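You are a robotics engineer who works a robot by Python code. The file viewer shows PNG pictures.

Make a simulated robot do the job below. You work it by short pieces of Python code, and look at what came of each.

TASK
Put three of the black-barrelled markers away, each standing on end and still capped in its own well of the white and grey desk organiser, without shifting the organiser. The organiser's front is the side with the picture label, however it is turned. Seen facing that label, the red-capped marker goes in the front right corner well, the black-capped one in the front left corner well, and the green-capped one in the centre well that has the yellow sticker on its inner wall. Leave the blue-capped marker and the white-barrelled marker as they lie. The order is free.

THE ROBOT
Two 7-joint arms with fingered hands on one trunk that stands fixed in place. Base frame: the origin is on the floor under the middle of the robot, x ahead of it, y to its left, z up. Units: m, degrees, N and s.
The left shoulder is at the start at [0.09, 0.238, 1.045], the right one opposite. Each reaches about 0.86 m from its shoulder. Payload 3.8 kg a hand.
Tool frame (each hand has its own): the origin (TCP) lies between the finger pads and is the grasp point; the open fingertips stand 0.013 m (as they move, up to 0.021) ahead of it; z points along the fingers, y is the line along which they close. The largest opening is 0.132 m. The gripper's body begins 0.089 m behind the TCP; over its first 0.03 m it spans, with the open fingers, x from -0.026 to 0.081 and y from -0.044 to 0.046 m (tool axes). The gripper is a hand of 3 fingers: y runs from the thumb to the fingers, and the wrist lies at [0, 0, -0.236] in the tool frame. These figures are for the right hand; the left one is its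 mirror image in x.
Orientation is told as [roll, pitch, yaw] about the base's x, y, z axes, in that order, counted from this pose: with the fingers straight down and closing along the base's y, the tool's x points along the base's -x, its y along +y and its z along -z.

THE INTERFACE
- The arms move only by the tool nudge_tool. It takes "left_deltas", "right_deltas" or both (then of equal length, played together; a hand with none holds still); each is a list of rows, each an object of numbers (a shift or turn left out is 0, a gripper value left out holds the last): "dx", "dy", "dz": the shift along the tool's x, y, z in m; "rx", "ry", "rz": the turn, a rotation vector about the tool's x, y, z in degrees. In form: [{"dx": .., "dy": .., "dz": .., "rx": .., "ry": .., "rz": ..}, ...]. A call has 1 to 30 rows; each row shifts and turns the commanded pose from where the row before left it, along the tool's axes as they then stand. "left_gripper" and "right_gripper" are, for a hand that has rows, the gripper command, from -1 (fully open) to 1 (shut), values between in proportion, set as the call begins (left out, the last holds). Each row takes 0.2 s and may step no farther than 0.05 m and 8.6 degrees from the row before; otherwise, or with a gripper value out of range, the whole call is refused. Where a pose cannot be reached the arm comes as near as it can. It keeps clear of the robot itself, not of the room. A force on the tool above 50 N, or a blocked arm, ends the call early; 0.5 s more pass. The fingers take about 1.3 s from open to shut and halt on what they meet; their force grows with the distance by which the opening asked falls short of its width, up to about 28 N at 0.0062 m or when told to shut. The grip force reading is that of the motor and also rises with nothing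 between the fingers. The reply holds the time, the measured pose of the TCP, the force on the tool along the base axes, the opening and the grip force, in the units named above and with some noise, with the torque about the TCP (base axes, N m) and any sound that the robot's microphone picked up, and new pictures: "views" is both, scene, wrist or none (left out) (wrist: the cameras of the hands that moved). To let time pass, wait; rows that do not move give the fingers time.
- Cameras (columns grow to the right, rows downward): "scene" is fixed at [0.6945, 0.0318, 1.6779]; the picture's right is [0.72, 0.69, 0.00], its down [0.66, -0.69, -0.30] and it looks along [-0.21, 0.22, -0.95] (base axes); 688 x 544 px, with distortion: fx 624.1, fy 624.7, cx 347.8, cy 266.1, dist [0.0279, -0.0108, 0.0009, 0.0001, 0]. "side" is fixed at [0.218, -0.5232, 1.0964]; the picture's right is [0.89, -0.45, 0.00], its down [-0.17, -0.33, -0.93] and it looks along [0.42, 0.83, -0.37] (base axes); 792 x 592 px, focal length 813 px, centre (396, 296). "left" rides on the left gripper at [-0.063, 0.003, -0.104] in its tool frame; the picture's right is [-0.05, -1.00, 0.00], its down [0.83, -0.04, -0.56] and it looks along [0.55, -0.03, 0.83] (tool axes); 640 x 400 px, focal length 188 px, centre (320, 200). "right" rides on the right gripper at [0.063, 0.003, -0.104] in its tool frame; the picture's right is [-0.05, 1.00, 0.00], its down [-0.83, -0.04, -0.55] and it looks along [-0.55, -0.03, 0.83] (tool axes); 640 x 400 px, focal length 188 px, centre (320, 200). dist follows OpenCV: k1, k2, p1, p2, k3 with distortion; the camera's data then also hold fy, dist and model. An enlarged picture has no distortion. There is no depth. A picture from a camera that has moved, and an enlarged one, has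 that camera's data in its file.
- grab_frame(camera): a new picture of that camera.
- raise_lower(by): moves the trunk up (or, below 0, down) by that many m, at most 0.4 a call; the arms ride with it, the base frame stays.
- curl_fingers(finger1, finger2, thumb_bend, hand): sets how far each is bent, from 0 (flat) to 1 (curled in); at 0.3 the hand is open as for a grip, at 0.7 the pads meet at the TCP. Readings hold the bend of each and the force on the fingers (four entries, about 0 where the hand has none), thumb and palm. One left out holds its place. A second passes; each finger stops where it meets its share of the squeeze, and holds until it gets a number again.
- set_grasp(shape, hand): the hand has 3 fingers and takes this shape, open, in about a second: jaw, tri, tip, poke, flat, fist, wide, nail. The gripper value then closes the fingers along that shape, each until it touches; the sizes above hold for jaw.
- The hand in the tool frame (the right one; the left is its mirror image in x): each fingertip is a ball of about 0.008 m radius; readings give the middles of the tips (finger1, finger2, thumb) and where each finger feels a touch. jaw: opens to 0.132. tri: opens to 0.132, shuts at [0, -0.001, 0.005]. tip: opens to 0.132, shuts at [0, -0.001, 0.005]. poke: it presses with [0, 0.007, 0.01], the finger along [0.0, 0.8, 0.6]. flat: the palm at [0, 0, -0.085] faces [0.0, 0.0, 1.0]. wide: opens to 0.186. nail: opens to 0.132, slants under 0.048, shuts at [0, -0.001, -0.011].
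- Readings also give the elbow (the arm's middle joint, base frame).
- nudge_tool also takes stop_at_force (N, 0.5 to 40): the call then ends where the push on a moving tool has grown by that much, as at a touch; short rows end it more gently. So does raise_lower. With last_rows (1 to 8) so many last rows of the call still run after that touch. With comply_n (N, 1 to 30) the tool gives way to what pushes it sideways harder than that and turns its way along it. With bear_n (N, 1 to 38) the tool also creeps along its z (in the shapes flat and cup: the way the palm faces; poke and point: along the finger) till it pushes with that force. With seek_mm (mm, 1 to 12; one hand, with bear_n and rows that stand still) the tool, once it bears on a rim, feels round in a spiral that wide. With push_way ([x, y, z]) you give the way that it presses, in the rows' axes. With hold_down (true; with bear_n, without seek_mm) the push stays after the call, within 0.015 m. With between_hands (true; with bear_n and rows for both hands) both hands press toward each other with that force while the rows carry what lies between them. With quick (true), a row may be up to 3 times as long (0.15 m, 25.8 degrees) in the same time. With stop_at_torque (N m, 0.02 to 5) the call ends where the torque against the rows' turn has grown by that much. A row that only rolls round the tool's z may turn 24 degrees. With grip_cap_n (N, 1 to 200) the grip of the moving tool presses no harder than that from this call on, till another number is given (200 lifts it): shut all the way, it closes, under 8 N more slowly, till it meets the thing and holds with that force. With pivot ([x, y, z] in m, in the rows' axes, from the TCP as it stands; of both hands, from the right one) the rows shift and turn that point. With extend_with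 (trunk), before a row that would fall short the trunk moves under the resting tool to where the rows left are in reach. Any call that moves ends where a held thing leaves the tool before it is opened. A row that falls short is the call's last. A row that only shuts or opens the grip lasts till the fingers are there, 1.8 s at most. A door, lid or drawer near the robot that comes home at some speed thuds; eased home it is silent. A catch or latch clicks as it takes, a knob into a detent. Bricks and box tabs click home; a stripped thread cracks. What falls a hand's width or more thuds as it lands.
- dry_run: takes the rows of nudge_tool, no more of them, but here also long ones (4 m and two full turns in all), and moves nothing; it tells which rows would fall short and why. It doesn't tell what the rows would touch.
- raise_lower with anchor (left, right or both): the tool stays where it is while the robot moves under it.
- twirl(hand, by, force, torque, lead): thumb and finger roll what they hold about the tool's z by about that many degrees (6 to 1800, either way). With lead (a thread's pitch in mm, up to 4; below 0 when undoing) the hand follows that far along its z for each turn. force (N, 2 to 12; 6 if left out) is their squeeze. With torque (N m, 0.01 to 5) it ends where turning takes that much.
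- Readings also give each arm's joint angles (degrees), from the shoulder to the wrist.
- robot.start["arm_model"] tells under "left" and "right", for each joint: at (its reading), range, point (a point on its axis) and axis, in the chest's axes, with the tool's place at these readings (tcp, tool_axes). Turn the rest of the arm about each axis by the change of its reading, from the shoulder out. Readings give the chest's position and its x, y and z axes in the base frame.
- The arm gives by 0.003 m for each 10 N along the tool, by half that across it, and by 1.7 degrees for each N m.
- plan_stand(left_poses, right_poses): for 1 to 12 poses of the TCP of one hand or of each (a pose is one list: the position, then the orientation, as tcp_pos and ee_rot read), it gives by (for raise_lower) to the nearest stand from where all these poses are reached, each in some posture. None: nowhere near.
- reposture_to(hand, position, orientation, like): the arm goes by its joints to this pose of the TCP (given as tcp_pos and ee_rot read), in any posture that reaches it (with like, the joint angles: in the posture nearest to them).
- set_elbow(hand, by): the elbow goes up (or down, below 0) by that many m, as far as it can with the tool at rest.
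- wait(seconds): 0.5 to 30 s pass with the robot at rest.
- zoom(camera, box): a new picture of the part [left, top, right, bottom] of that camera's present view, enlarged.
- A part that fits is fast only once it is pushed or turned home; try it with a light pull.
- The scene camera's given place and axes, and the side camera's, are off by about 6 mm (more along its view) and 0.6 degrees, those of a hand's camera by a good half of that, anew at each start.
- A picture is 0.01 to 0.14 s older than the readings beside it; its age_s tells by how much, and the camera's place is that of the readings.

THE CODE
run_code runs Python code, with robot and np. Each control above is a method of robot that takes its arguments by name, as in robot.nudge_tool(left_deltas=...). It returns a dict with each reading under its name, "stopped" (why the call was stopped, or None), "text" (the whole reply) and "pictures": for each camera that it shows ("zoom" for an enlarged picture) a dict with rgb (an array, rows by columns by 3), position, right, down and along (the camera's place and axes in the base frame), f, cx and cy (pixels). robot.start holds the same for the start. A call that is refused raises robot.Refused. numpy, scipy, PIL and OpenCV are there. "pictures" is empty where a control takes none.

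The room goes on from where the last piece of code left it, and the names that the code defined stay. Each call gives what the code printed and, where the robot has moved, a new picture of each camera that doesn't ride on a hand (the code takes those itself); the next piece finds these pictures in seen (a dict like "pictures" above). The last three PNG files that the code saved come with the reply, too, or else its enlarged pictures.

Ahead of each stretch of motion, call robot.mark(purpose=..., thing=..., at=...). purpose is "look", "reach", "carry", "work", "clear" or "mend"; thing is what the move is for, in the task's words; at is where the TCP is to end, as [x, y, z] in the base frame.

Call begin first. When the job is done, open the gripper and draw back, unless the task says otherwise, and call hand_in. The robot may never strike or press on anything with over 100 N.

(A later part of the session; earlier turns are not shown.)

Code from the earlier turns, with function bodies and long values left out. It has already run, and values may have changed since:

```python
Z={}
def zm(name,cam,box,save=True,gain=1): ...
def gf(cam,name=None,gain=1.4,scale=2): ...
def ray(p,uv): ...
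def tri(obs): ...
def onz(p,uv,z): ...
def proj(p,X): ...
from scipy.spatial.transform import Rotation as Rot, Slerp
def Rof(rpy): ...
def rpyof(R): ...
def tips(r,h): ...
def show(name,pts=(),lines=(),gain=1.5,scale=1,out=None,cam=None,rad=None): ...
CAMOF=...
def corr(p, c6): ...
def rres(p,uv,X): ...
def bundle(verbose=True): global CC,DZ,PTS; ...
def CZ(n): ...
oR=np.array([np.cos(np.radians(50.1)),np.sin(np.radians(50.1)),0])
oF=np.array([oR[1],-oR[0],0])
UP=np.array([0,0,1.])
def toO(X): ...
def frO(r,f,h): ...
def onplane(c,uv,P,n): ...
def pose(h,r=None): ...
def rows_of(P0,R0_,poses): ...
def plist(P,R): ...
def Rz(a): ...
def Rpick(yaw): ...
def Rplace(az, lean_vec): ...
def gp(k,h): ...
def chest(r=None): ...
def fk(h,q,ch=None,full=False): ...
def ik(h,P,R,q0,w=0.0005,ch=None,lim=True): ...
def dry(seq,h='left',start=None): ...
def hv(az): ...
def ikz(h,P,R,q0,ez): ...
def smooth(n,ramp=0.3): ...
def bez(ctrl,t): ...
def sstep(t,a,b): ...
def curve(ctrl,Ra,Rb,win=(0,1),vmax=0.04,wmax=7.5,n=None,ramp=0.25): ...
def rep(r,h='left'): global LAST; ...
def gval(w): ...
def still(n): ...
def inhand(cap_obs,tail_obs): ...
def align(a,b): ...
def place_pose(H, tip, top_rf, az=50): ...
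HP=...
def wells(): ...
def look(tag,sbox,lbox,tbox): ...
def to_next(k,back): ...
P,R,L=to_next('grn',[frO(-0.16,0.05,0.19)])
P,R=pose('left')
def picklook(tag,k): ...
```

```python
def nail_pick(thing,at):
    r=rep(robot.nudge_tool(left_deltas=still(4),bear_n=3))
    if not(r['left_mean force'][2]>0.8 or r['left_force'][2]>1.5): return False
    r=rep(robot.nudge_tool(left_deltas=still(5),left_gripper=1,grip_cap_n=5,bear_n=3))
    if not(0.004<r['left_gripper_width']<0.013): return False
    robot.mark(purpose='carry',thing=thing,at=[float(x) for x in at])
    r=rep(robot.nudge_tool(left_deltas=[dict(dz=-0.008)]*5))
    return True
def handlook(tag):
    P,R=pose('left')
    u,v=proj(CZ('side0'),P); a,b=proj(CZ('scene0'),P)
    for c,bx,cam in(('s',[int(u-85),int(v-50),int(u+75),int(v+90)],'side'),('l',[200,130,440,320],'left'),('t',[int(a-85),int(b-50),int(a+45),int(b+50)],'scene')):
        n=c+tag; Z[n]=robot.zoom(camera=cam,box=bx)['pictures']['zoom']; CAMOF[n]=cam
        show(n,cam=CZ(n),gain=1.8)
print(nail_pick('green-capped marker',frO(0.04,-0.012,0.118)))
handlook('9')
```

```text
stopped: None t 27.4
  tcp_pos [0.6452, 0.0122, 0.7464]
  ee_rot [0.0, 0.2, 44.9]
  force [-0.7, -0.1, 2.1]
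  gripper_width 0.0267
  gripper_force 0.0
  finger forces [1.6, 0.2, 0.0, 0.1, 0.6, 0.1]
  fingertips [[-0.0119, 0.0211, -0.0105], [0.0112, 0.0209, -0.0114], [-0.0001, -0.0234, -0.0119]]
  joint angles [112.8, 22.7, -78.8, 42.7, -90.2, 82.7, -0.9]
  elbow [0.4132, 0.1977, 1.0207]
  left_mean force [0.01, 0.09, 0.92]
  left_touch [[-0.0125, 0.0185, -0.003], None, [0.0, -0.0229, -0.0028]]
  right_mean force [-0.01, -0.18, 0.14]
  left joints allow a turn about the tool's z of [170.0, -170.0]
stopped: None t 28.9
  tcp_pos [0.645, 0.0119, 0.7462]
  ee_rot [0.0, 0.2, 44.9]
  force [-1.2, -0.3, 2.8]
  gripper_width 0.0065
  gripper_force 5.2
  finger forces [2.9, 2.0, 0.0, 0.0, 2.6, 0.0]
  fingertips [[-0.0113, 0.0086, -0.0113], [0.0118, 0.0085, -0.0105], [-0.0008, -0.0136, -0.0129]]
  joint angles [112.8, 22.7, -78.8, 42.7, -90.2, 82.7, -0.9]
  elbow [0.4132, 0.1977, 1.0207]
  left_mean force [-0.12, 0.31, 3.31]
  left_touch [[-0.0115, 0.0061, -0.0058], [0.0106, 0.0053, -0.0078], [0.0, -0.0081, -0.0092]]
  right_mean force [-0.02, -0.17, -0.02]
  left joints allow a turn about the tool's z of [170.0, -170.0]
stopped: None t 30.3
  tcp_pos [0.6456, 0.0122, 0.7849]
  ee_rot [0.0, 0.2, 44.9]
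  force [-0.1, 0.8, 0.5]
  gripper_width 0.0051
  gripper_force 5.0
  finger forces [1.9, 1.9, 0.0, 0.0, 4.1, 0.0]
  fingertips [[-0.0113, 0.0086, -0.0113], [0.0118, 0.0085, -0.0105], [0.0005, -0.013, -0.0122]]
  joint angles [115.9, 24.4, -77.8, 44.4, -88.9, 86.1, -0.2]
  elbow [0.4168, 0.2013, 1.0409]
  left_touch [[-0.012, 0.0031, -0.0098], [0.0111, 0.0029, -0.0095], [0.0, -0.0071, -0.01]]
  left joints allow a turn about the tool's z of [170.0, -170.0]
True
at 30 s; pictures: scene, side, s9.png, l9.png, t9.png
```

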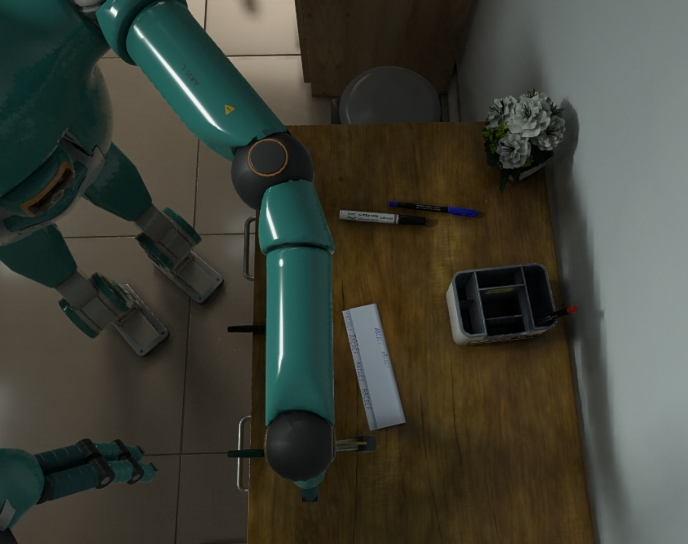

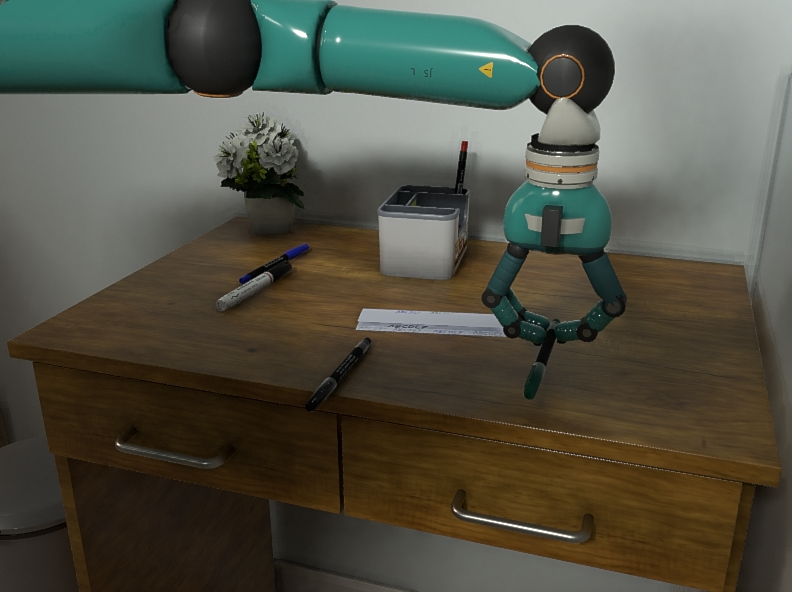

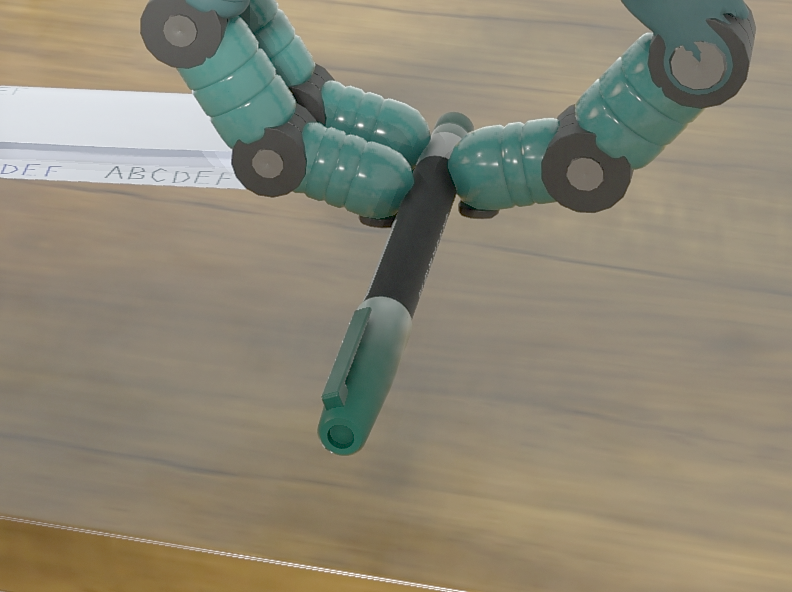

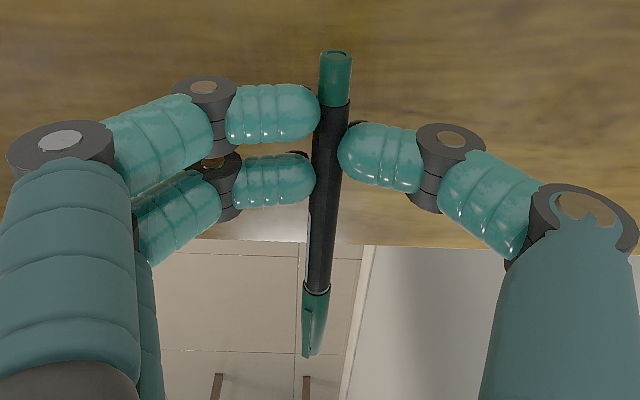

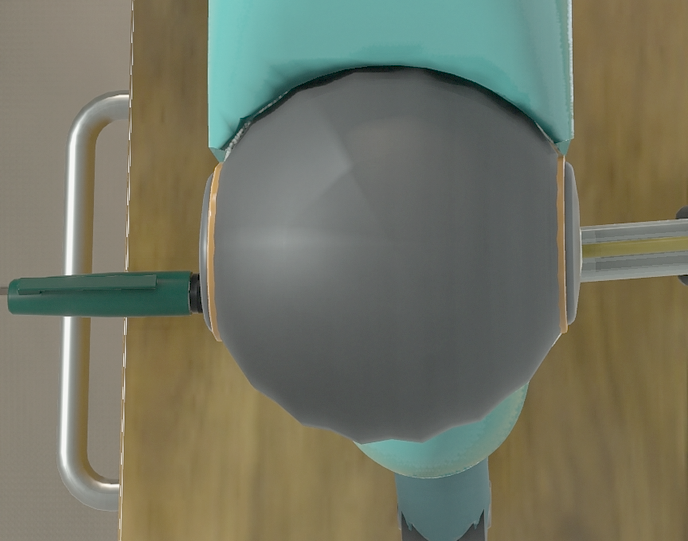

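```python
H=inhand([('s9',(341,436)),('t9',(8,296))],[('l9',(336,55)),('s9',(455,128))])
FL=0.0055
def place_pose(H,tip,top_rf,az=50):
    c_,t_=H; tipw=frO(*tip); ax=frO(top_rf[0],top_rf[1],0.082)-frO(tip[0],tip[1],FL)
    R=Rof([0,-90,az]); R=align(R@(t_-c_),ax)@R
    return tipw-R@c_,R
TIP=(0.0150,-0.0025)
Pp,Rp=place_pose(H,(*TIP,FL),(0.0245,-0.0092))
print(toO(Pp),rpyof(Rp)); 
for x in HP: print(x,toO(Pp+Rp@x))
P,R=pose('left'); Th=Pp+np.array([0,0,0.095])
L=curve([P,P+[0.0,0.01,0.16],Th-0.13*oR+0.06*oF+0.05*UP,Th],R,Rp,win=(0.03,.92),vmax=0.035,wmax=6.8)
print(len(L))
for p_,r_ in L: print(toO(p_),toO(p_+r_@H[0]),'wrist',p_+r_@[0,0,-.236])
print(robot.dry_run(left_deltas=rows_of(P,R,L+[(Pp,Rp)]))['text'])
```

```text
cap [ 0.1145 -0.003  -0.0058] [0.2, 0.2] tail [-0.0275 -0.0024 -0.0087] [0.9, 0.9] len 0.14201941082588798
[ 0.0371 -0.0148  0.1174] [-29.8919 -80.5186  79.7542]
[ 0.0425 -0.009  -0.104 ] [-0.0719 -0.0034  0.091 ]
[ 0.0425 -0.009  -0.134 ] [-0.1016 -0.0037  0.0953]
[ 0.0425  0.006  -0.104 ] [-0.0719 -0.0184  0.0898]
[ 0.0425  0.006  -0.134 ] [-0.1016 -0.0187  0.0941]
[ 0.026 -0.04  -0.089] [-0.0546  0.0263  0.1077]
[ 0.026  0.    -0.089] [-0.0547 -0.0136  0.1044]
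[ 0.026  0.04  -0.089] [-0.0547 -0.0534  0.1011]
[ 0.023  0.01  -0.011] [ 0.0229 -0.023   0.0954]
[ 0.023  0.04  -0.015] [ 0.0189 -0.053   0.0935]
[ 0.023  0.06  -0.04 ] [-0.0059 -0.0731  0.0955]
[ 0.032  0.    -0.16 ] [-0.1258 -0.0138  0.1086]
[ 0.042  0.    -0.236] [-0.2024 -0.0138  0.1096]
26
[-0.2923  0.1708  0.0387] [-0.4066  0.1634  0.0449] wrist [0.6462 0.013  1.0235]
[-0.2917  0.1703  0.0466] [-0.406   0.163   0.0528] wrist [0.6462 0.0138 1.0314]
[-0.2899  0.1691  0.0596] [-0.4042  0.1618  0.0655] wrist [0.646  0.0155 1.0444]
[-0.2862  0.1666  0.0767] [-0.4006  0.1594  0.0809] wrist [0.6439 0.0173 1.0615]
[-0.2797  0.1625  0.0961] [-0.3942  0.1557  0.0959] wrist [0.6385 0.0186 1.0806]
[-0.2705  0.1566  0.1158] [-0.3848  0.1506  0.1085] wrist [0.6298 0.0192 1.099 ]
[-0.2588  0.1493  0.1344] [-0.3722  0.1442  0.1178] wrist [0.6184 0.0191 1.1147]
[-0.2462  0.1416  0.1501] [-0.3576  0.1376  0.1235] wrist [0.6063 0.019  1.1254]
[-0.233   0.1336  0.1635] [-0.3416  0.1308  0.1266] wrist [0.5944 0.0192 1.1316]
[-0.2194  0.1253  0.1751] [-0.324   0.1239  0.1282] wrist [0.583  0.0199 1.134 ]
[-0.2053  0.1169  0.1853] [-0.305   0.1169  0.1286] wrist [0.5725 0.0216 1.1329]
[-0.1907  0.1082  0.1942] [-0.2846  0.1096  0.1282] wrist [0.563  0.0245 1.1288]
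[-0.1756  0.0993  0.202 ] [-0.2627  0.1021  0.1275] wrist [0.5548 0.0288 1.1219]
[-0.1599  0.0902  0.2089] [-0.2395  0.0944  0.1265] wrist [0.548  0.0348 1.1125]
[-0.1434  0.0807  0.2148] [-0.2149  0.0863  0.1254] wrist [0.5427 0.0428 1.1011]
[-0.126   0.0708  0.2198] [-0.189   0.0778  0.1242] wrist [0.5391 0.0529 1.0878]
[-0.1076  0.0604  0.2239] [-0.1618  0.0687  0.1231] wrist [0.5372 0.0655 1.0731]
[-0.0879  0.0494  0.2268] [-0.1331  0.0589  0.1218] wrist [0.5372 0.081  1.0573]
[-0.0663  0.0376  0.2285] [-0.1029  0.0483  0.1203] wrist [0.5392 0.0999 1.041 ]
[-0.0427  0.025   0.2285] [-0.0718  0.0366  0.1181] wrist [0.543  0.1224 1.0253]
[-0.0199  0.0131  0.2265] [-0.0441  0.0252  0.1151] wrist [0.5479 0.1455 1.0132]
[0.0004 0.0028 0.2231] [-0.0218  0.0151  0.1113] wrist [0.5529 0.1671 1.0058]
[ 0.0166 -0.0051  0.2192] [-0.0055  0.0072  0.1073] wrist [0.5572 0.1845 1.0017]
[ 0.0281 -0.0106  0.2156] [0.0059 0.0017 0.1038] wrist [0.5603 0.1968 0.9981]
[ 0.0349 -0.0138  0.2132] [ 0.0127 -0.0015  0.1014] wrist [0.5623 0.2041 0.9957]
[ 0.0371 -0.0148  0.2124] [ 0.015  -0.0025  0.1005] wrist [0.5629 0.2065 0.9949]
every row is in reach
left fingertips at the last pose, as now bent (base frame): [[0.701, 0.383, 0.879], [0.7, 0.379, 0.856], [0.717, 0.367, 0.869]]
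at 30 s; pictures: scene, side
```

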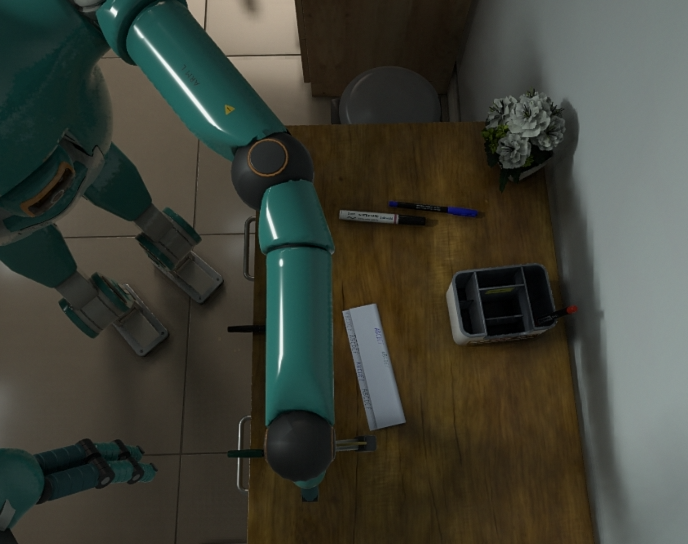

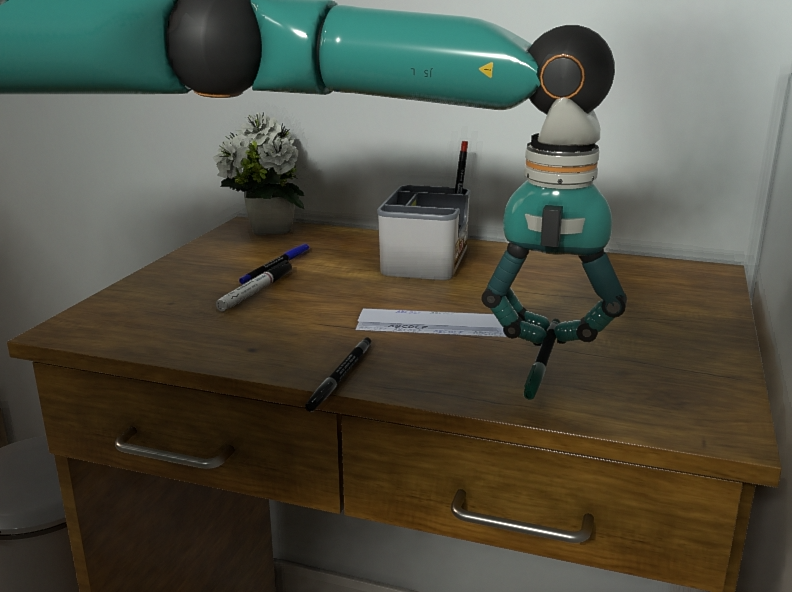

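```python
r=rep(robot.nudge_tool(left_deltas=rows_of(P,R,L)))
P,R=pose('left'); print('tip',toO(P+R@H[0]), 'rot err',Rot.from_matrix(R@Rp.T).as_rotvec(degrees=True))
look('10',[350,50,510,230],[220,170,420,350],[430,220,600,350])
```

```text
stopped: None t 35.8
  tcp_pos [0.7132, 0.3835, 0.9623]
  ee_rot [-29.7, -80.4, 79.7]
  force [0.4, 0.7, 0.3]
  gripper_width 0.0048
  gripper_force 4.9
  finger forces [1.9, 1.9, 0.0, 0.0, 4.0, 0.0]
  fingertips [[-0.0113, 0.0086, -0.0113], [0.0118, 0.0085, -0.0105], [0.0005, -0.013, -0.0122]]
  joint angles [130.0, 60.4, -118.0, 91.9, -149.4, 92.5, 37.1]
  elbow [0.3687, 0.3808, 1.1429]
  left_touch [[-0.012, 0.0033, -0.0093], [0.012, 0.0032, -0.0092], [-0.0007, -0.0071, -0.0098]]
  left joints allow a turn about the tool's z of [220.0, -150.0]
tip [ 0.0134 -0.003   0.1017] rot err [-0.111   0.0524  0.135 ]
at 36 s; pictures: scene, side, s10.png, l10.png, t10.png
```

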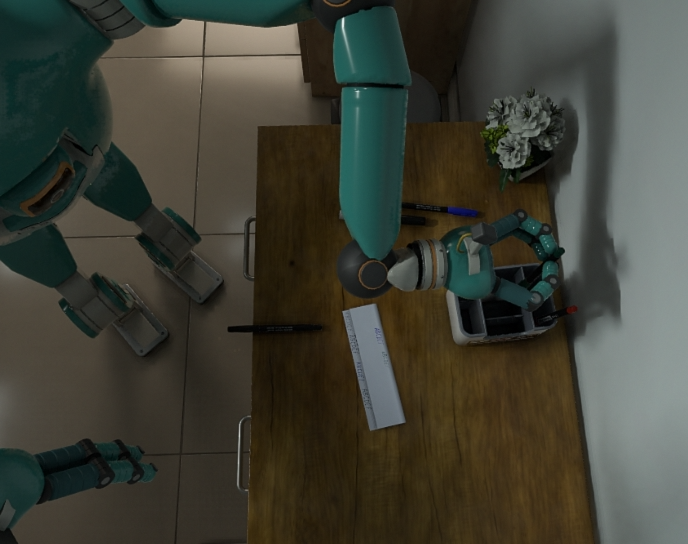

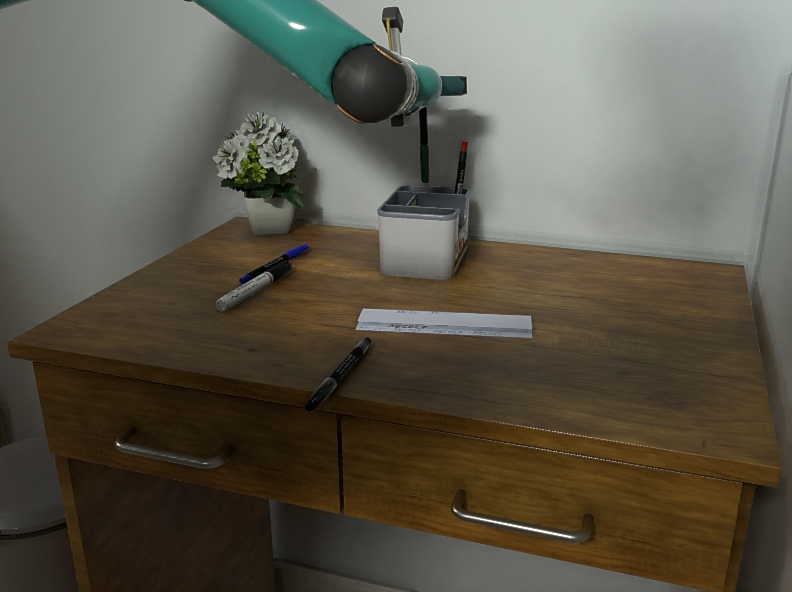

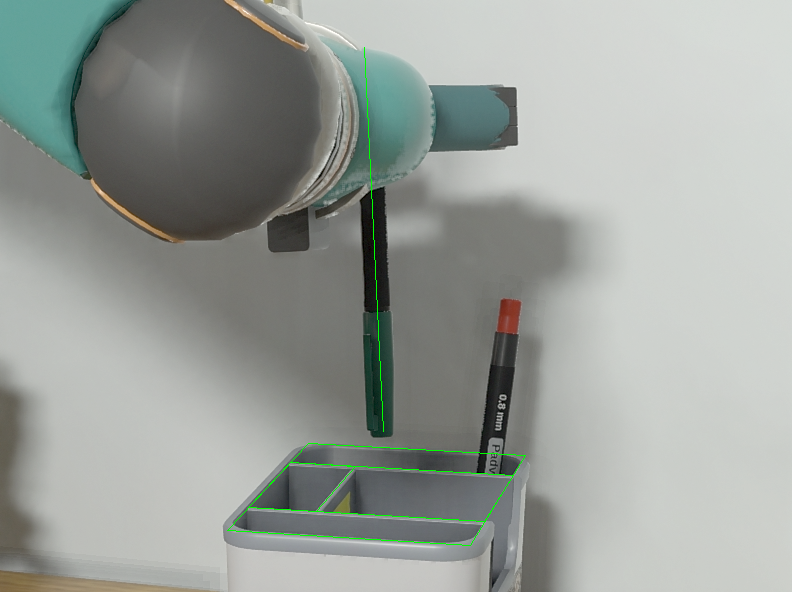

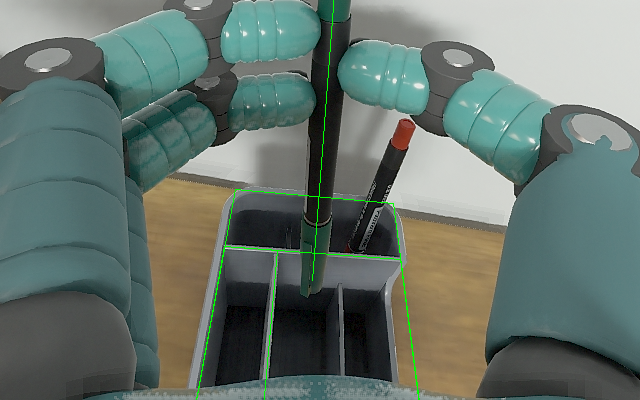

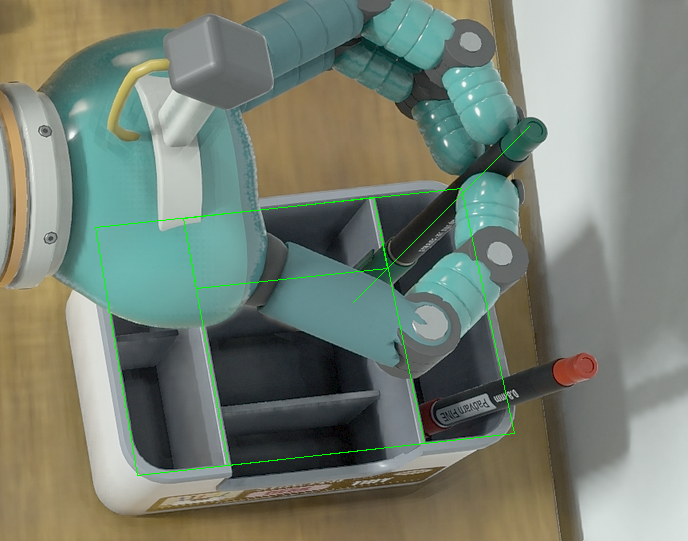

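```python
def lower(TIP):
    P,R=pose('left')
    T=P+frO(TIP[0],TIP[1],0.0105)-(P+R@H[0])
    L=curve([P,np.r_[T[:2],P[2]-0.02],T],R,R,vmax=0.016)
    t=robot.dry_run(left_deltas=rows_of(P,R,L+[(T-[0,0,.008],R)]))['text']; print(t)
    assert 'every row' in t
    r=rep(robot.nudge_tool(left_deltas=rows_of(P,R,L)))
    P,R=pose('left'); tip=toO(P+R@H[0]); print('tip',tip)
    if abs(r['left_force'][2])<1.5:
        n=max(2,int(np.ceil((tip[2]-0.0025)/0.0015)))
        L=[(P-np.array([0,0,0.0015*i]),R) for i in range(1,n+1)]
        r=rep(robot.nudge_tool(left_deltas=rows_of(P,R,L),stop_at_force=1.5))
        P,R=pose('left'); print('tip',toO(P+R@H[0]))
lower((0.0145,-0.0025))
look('11',[350,110,510,290],[220,130,420,330],[430,220,600,350])
```

```text
every row is in reach
left fingertips at the last pose, as now bent (base frame): [[0.702, 0.384, 0.875], [0.701, 0.38, 0.851], [0.718, 0.367, 0.865]]
stopped: None t 37.9
  tcp_pos [0.717, 0.3844, 0.8686]
  ee_rot [-29.8, -80.4, 79.7]
  force [-0.1, -0.3, 0.0]
  gripper_width 0.0048
  gripper_force 5.2
  finger forces [1.9, 1.9, 0.1, 0.0, 3.9, 0.1]
  fingertips [[-0.0113, 0.0086, -0.0113], [0.0118, 0.0085, -0.0105], [0.0005, -0.013, -0.0122]]
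  joint angles [120.1, 54.2, -119.6, 85.2, -152.6, 90.7, 45.4]
  elbow [0.3874, 0.3651, 1.089]
  left_touch [[-0.0111, 0.0031, -0.0095], [0.0112, 0.0032, -0.0097], [0.0007, -0.007, -0.01]]
  left joints allow a turn about the tool's z of [230.0, -130.0]
tip [ 0.0165 -0.0007  0.008 ]
stopped: stopped in row 4 (left hand): the force on the tool changed by as much as was asked; the commanded pose now lies on the row's line, as far along as the tool got t 39.6
  tcp_pos [0.7154, 0.3838, 0.8657]
  ee_rot [-29.6, -80.4, 79.5]
  force [0.6, -0.7, -0.2]
  gripper_width 0.0048
  gripper_force 5.0
  finger forces [1.9, 1.9, 0.0, 0.1, 4.0, 0.0]
  fingertips [[-0.0113, 0.0086, -0.0113], [0.0118, 0.0085, -0.0105], [0.0005, -0.013, -0.0122]]
  joint angles [119.7, 53.9, -119.6, 85.1, -152.7, 90.9, 45.8]
  elbow [0.3877, 0.3614, 1.0862]
  left_touch [[-0.0122, 0.0033, -0.0096], [0.0117, 0.0034, -0.0089], [-0.0002, -0.007, -0.0107]]
  left joints allow a turn about the tool's z of [230.0, -130.0]
  stopped in row 4 (left hand) the force on the tool changed by as much as was asked; the commanded pose now lies on the row's line, as far along as the tool got
tip [ 0.015  -0.0016  0.0051]
at 40 s; pictures: scene, side, s11.png, l11.png, t11.png
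```

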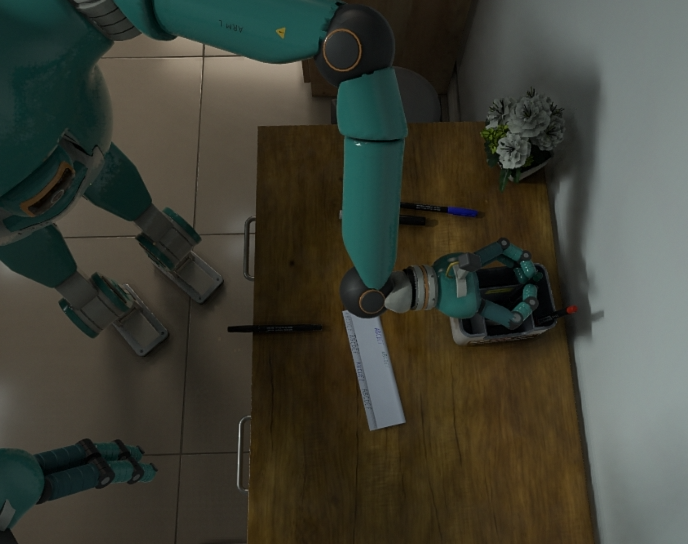

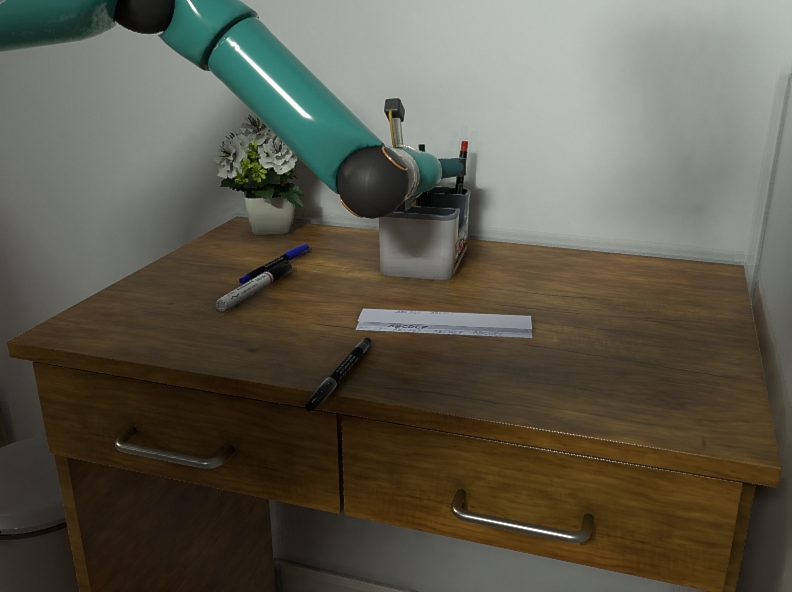

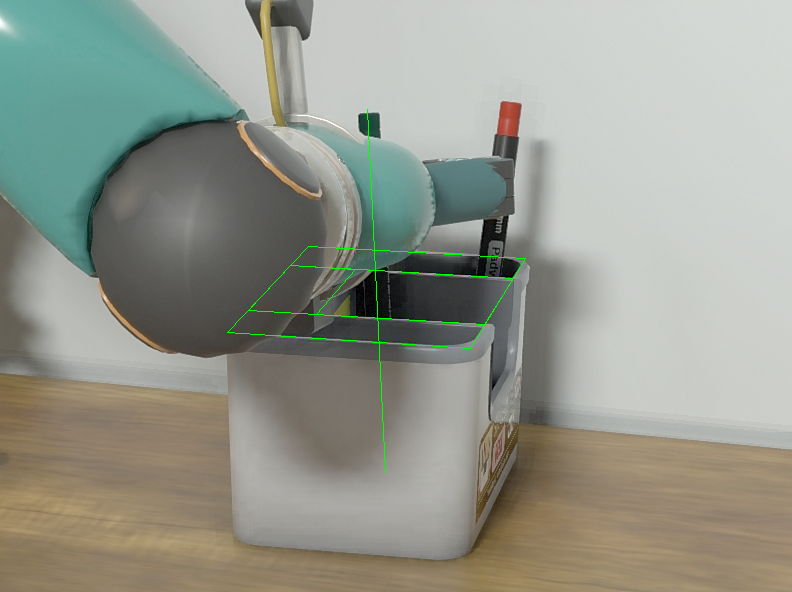

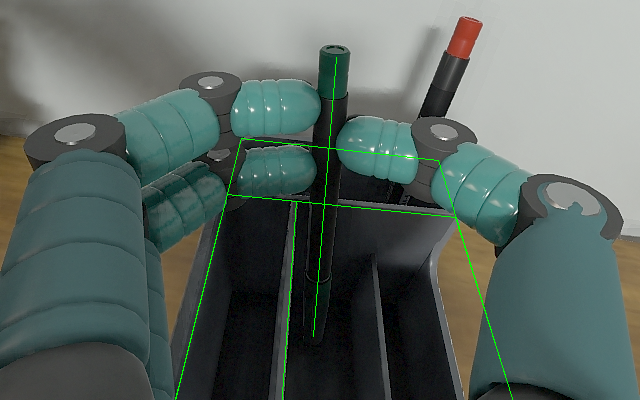

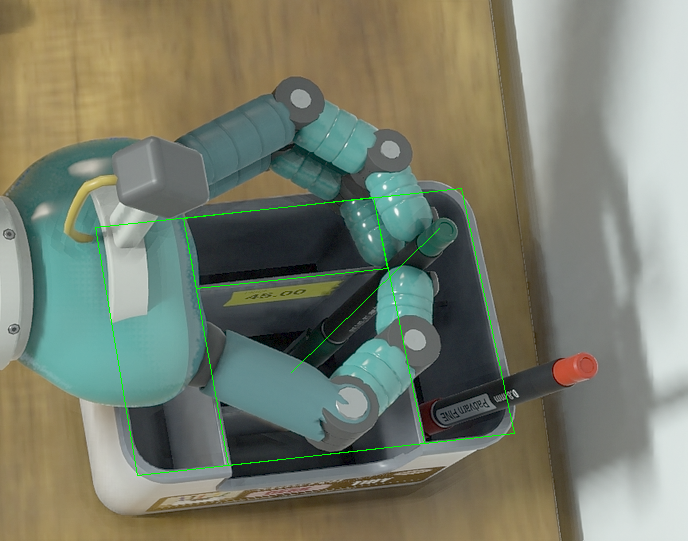

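```python
robot.mark(purpose='clear',thing='green-capped marker',at=[float(x) for x in frO(-0.04,-0.012,0.16)])
r=rep(robot.nudge_tool(left_deltas=still(2),left_gripper=gval(0.029)))
look('12',[350,110,510,290],[220,130,420,330],[430,220,600,350])
def to_next(k,back,h=0.005):
    P,R=pose('left'); T=gp(k,h)
    ctrl=[P,P-0.07*oR+0.035*UP]+back+[T+[0,0,0.12],T+[0,0,0.05],T]
    L=curve(ctrl,R,Rpick(45),win=(0.08,.78),vmax=0.04,wmax=7.5)
    for p_,r_ in L:
        hp=np.array([toO(p_+r_@x) for x in HP]); print(toO(p_),round(hp[:,2].min(),3),rpyof(r_).round(0))
    print(len(L),robot.dry_run(left_deltas=rows_of(P,R,L+[(T-[0,0,.008],Rpick(45))]))['text'])
    return P,R,L
P,R,L=to_next('blk',[frO(-0.17,-0.01,0.17)])
```

```text
stopped: None t 41.1
  tcp_pos [0.7155, 0.3837, 0.8655]
  ee_rot [-29.6, -80.4, 79.5]
  force [-0.9, 0.3, 0.0]
  gripper_width 0.0281
  gripper_force 0.1
  finger forces [0.0, 0.0, 0.1, 0.0, 0.1, 0.0]
  fingertips [[-0.0112, 0.023, -0.0112], [0.012, 0.0235, -0.0108], [-0.0001, -0.0231, -0.0123]]
  joint angles [119.7, 53.9, -119.6, 85.1, -152.8, 90.9, 45.8]
  elbow [0.3905, 0.3599, 1.0848]
  left_mean force [-0.1, 0.0, 0.33]
  right_mean force [-0.15, -0.01, 0.05]
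  left joints allow a turn about the tool's z of [230.0, -130.0]
[ 0.0342 -0.0138  0.1183] 0.091 [-30. -80.  79.]
[ 0.0243 -0.0137  0.1226] 0.095 [-30. -80.  79.]
[ 0.0076 -0.0136  0.1287] 0.101 [-30. -80.  79.]
[-0.0157 -0.0133  0.1353] 0.11 [-26. -80.  76.]
[-0.0416 -0.0129  0.1404] 0.118 [-19. -77.  69.]
[-0.068  -0.0124  0.1436] 0.124 [-12. -72.  62.]
[-0.0917 -0.012   0.1448] 0.127 [ -8. -66.  57.]
[-0.1133 -0.0116  0.1446] 0.13 [ -6. -60.  55.]
[-0.1334 -0.0112  0.1433] 0.131 [ -4. -54.  52.]
[-0.1524 -0.0109  0.1409] 0.131 [ -3. -47.  51.]
[-0.1704 -0.0105  0.1375] 0.13 [ -2. -41.  50.]
[-0.1876 -0.0102  0.133 ] 0.129 [ -1. -34.  49.]
[-0.2041 -0.0099  0.1275] 0.126 [ -1. -28.  48.]
[-0.2202 -0.0096  0.1206] 0.122 [ -0. -21.  47.]
[-0.2358 -0.0093  0.1119] 0.117 [ -0. -15.  46.]
[-0.2514 -0.0091  0.1007] 0.108 [-0. -8. 46.]
[-0.267  -0.0088  0.0848] 0.095 [-0. -3. 45.]
[-0.2812 -0.0086  0.0611] 0.072 [-0.  0. 45.]
[-0.2879 -0.0085  0.0371] 0.048 [-0.  0. 45.]
[-0.2895 -0.0085  0.0193] 0.03 [-0.  0. 45.]
[-0.2897 -0.0085  0.0086] 0.02 [-0.  0. 45.]
[-0.2897 -0.0085  0.005 ] 0.016 [-0.  0. 45.]
22 every row is in reach
left fingertips at the last pose, as now bent (base frame): [[0.502, 0.155, 0.756], [0.485, 0.138, 0.756], [0.527, 0.114, 0.757]]
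at 41 s; pictures: scene, side, s12.png, l12.png, t12.png
```

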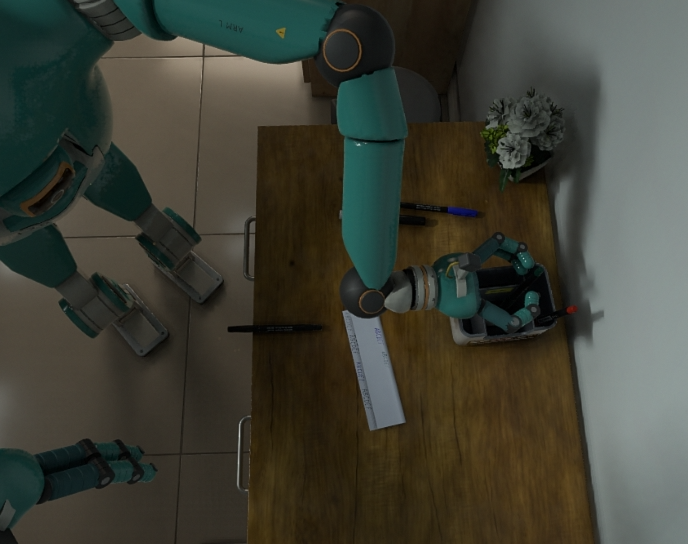

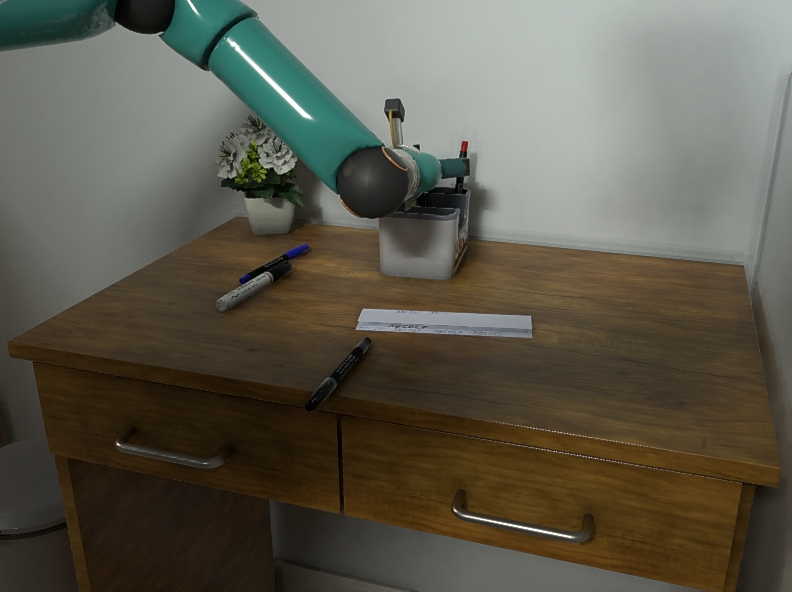

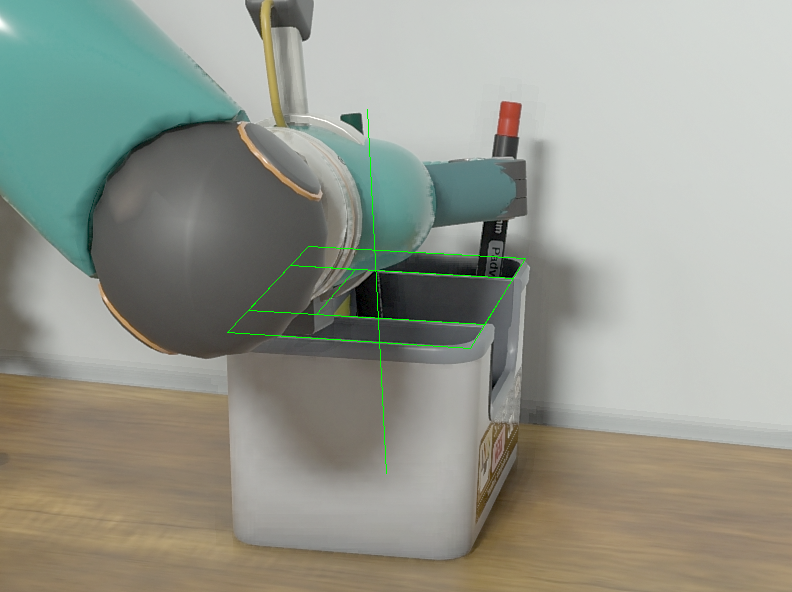

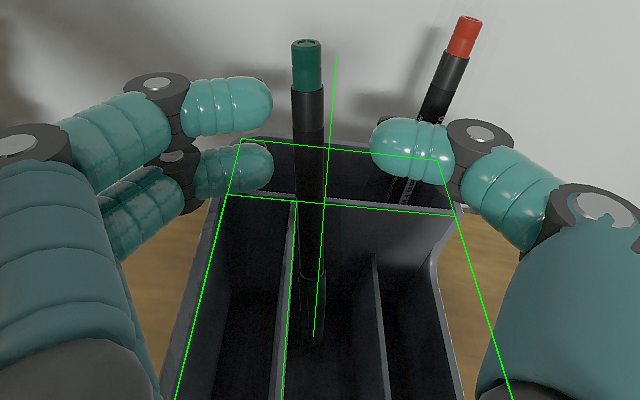

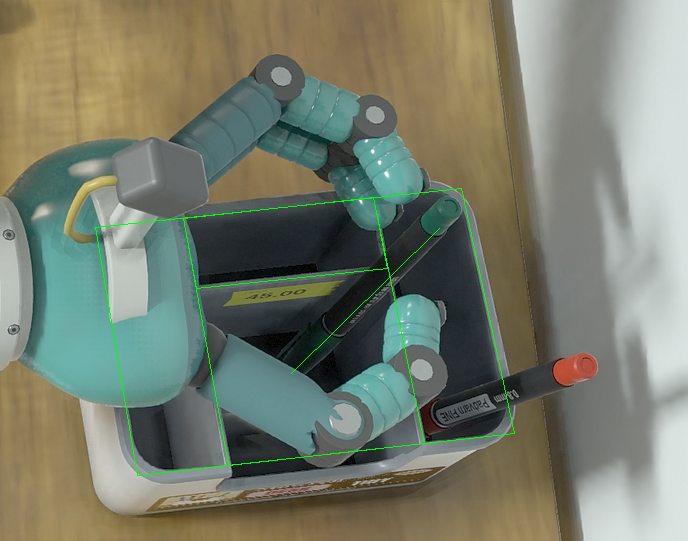

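```python
robot.mark(purpose='reach',thing='black-capped marker',at=[float(x) for x in gp('blk',-0.002)])
r=rep(robot.nudge_tool(left_deltas=rows_of(P,R,L)))
P,R=pose('left'); print('err',P-gp('blk',0.005))
picklook('13','blk')
zm('org13','scene',[445,245,590,360],gain=2); CAMOF['org13']='scene'
```

```text
stopped: None t 46.0
  tcp_pos [0.5104, 0.1298, 0.7537]
  ee_rot [-0.1, -0.3, 44.9]
  force [0.0, 0.2, 0.2]
  gripper_width 0.0281
  gripper_force 0.1
  finger forces [0.0, 0.0, 0.1, 0.0, 0.0, 0.0]
  fingertips [[-0.0112, 0.023, -0.0112], [0.012, 0.0235, -0.0108], [-0.0001, -0.0231, -0.0123]]
  joint angles [111.8, 58.4, -88.7, 102.7, -89.8, 74.2, 23.7]
  elbow [0.3751, 0.3895, 1.0705]
  left joints allow a turn about the tool's z of [190.0, -150.0]
err [ 0.0006  0.0004 -0.0001]
org13 (541, 688, 3) {'position': array([0.6945, 0.0318, 1.6779]), 'right': array([0.72 , 0.694, 0.   ]), 'down': array([ 0.662 , -0.6868, -0.3001]), 'along': array([-0.2083,  0.2161, -0.9539]), 'f': 2945.7, 'cx': -454.5, 'cy': 99.4, 'age_s': 0.038}
at 46 s; pictures: scene, side, s13.png, l13.png, org13.png
```

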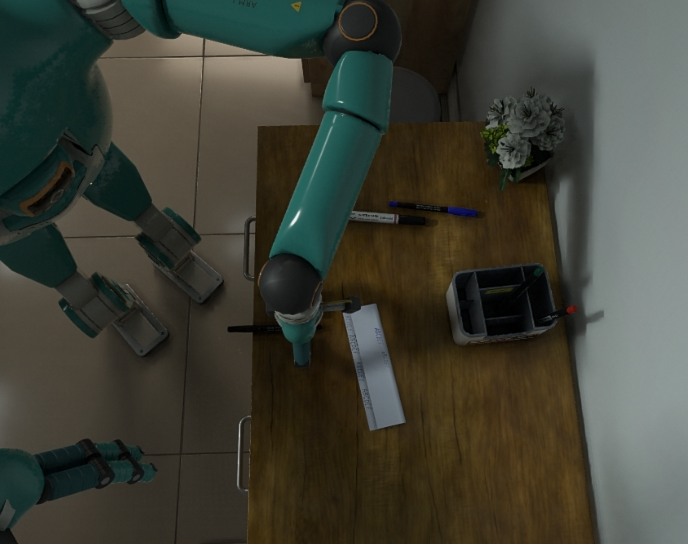

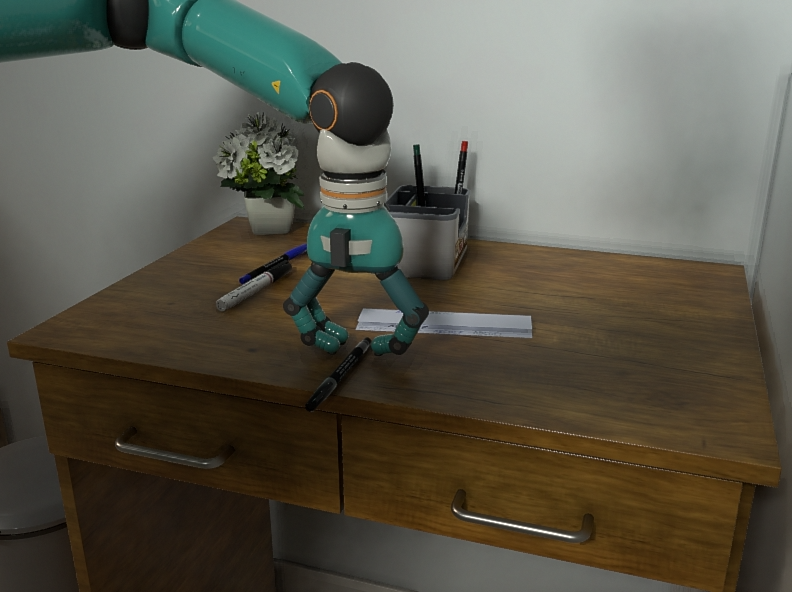

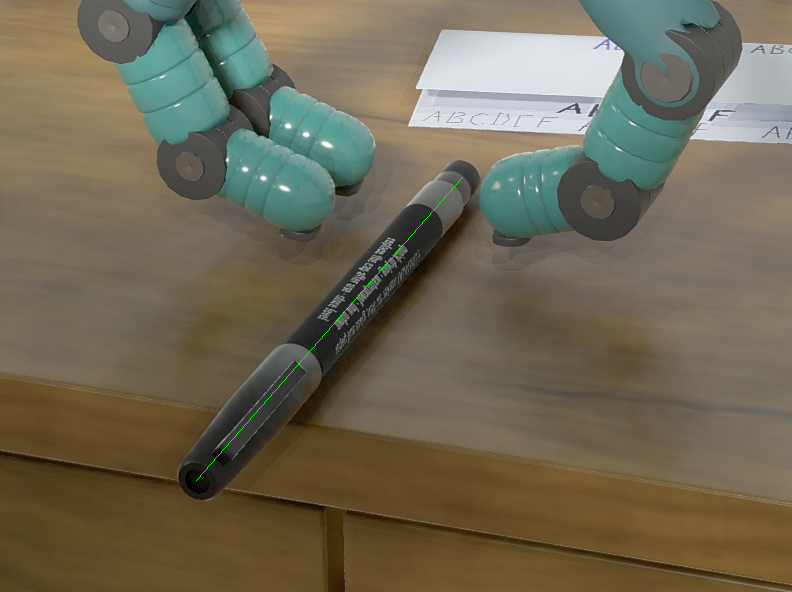

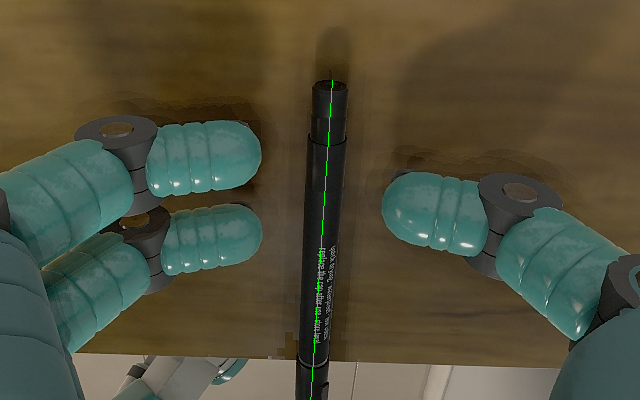

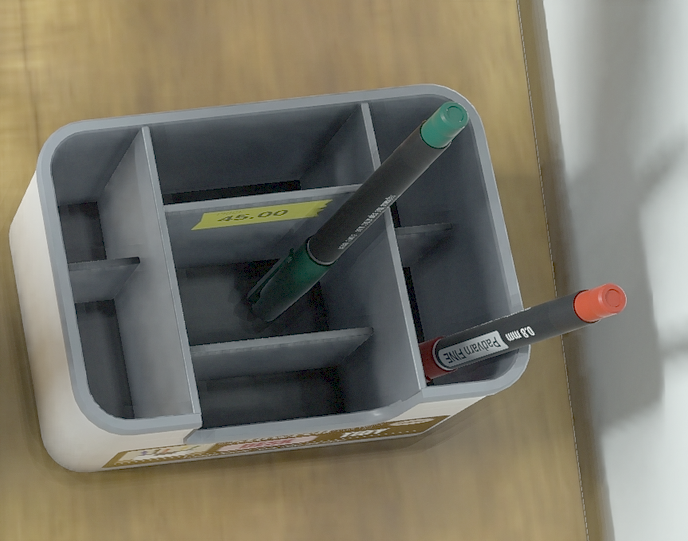

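```python
def nail_pick(thing,at,n=4):
    r=rep(robot.nudge_tool(left_deltas=still(n),bear_n=3))
    if not(r['left_mean force'][2]>0.8 or r['left_force'][2]>1.5): return False
    r=rep(robot.nudge_tool(left_deltas=still(5),left_gripper=1,grip_cap_n=5,bear_n=3))
    if not(0.004<r['left_gripper_width']<0.013): return False
    robot.mark(purpose='carry',thing=thing,at=[float(x) for x in at])
    r=rep(robot.nudge_tool(left_deltas=[dict(dz=-0.008)]*5))
    return True
print(nail_pick('black-capped marker',frO(-0.031,0.037,0.118),n=7))
handlook('14')
```

```text
stopped: None t 47.5
  tcp_pos [0.5096, 0.1304, 0.7467]
  ee_rot [-0.2, -0.3, 44.9]
  force [0.1, -0.1, 3.5]
  gripper_width 0.0285
  gripper_force 0.1
  finger forces [1.2, 1.9, 0.0, 0.1, 1.4, 0.1]
  fingertips [[-0.0112, 0.023, -0.0112], [0.012, 0.0235, -0.0108], [-0.0001, -0.0231, -0.0123]]
  joint angles [111.2, 58.1, -88.9, 102.4, -90.4, 73.7, 23.7]
  elbow [0.3781, 0.3852, 1.0681]
  left_mean force [-0.12, -0.05, 0.43]
  left_touch [[-0.0106, 0.0182, -0.003], [0.0127, 0.0184, -0.0032], [0.0013, -0.0219, -0.0022]]
  right_mean force [0.21, -0.15, -0.1]
  left joints allow a turn about the tool's z of [190.0, -140.0]
stopped: None t 49.0
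  tcp_pos [0.5091, 0.1305, 0.7469]
  ee_rot [-0.1, -0.3, 44.8]
  force [-0.5, -0.2, 2.7]
  gripper_width 0.0063
  gripper_force 5.0
  finger forces [1.0, 1.9, 0.1, 0.0, 1.9, 0.0]
  fingertips [[-0.0116, 0.0103, -0.0105], [0.0117, 0.0095, -0.0115], [0.0003, -0.0141, -0.0118]]
  joint angles [111.2, 58.1, -88.9, 102.5, -90.4, 73.7, 23.8]
  elbow [0.3781, 0.3852, 1.0681]
  left_mean force [-0.32, -0.12, 3.26]
  left_touch [[-0.012, 0.0063, -0.0064], [0.0113, 0.0057, -0.0069], [-0.0005, -0.0088, -0.0082]]
  right_mean force [-0.09, -0.12, 0.22]
  left joints allow a turn about the tool's z of [190.0, -140.0]
stopped: None t 50.4
  tcp_pos [0.5095, 0.1308, 0.7859]
  ee_rot [-0.2, -0.3, 44.8]
  force [-0.1, -0.1, -0.1]
  gripper_width 0.0048
  gripper_force 5.4
  finger forces [2.0, 1.8, 0.0, 0.0, 3.7, 0.0]
  fingertips [[-0.0112, 0.0088, -0.0117], [0.0123, 0.0099, -0.0104], [-0.0003, -0.0125, -0.012]]
  joint angles [114.3, 59.9, -86.5, 103.8, -87.0, 77.5, 23.4]
  elbow [0.3755, 0.3887, 1.0832]
  left_touch [[-0.011, 0.0026, -0.0096], [0.0118, 0.0031, -0.0088], [0.0002, -0.0057, -0.0088]]
  left joints allow a turn about the tool's z of [190.0, -150.0]
True
at 50 s; pictures: scene, side, s14.png, l14.png, t14.png
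```

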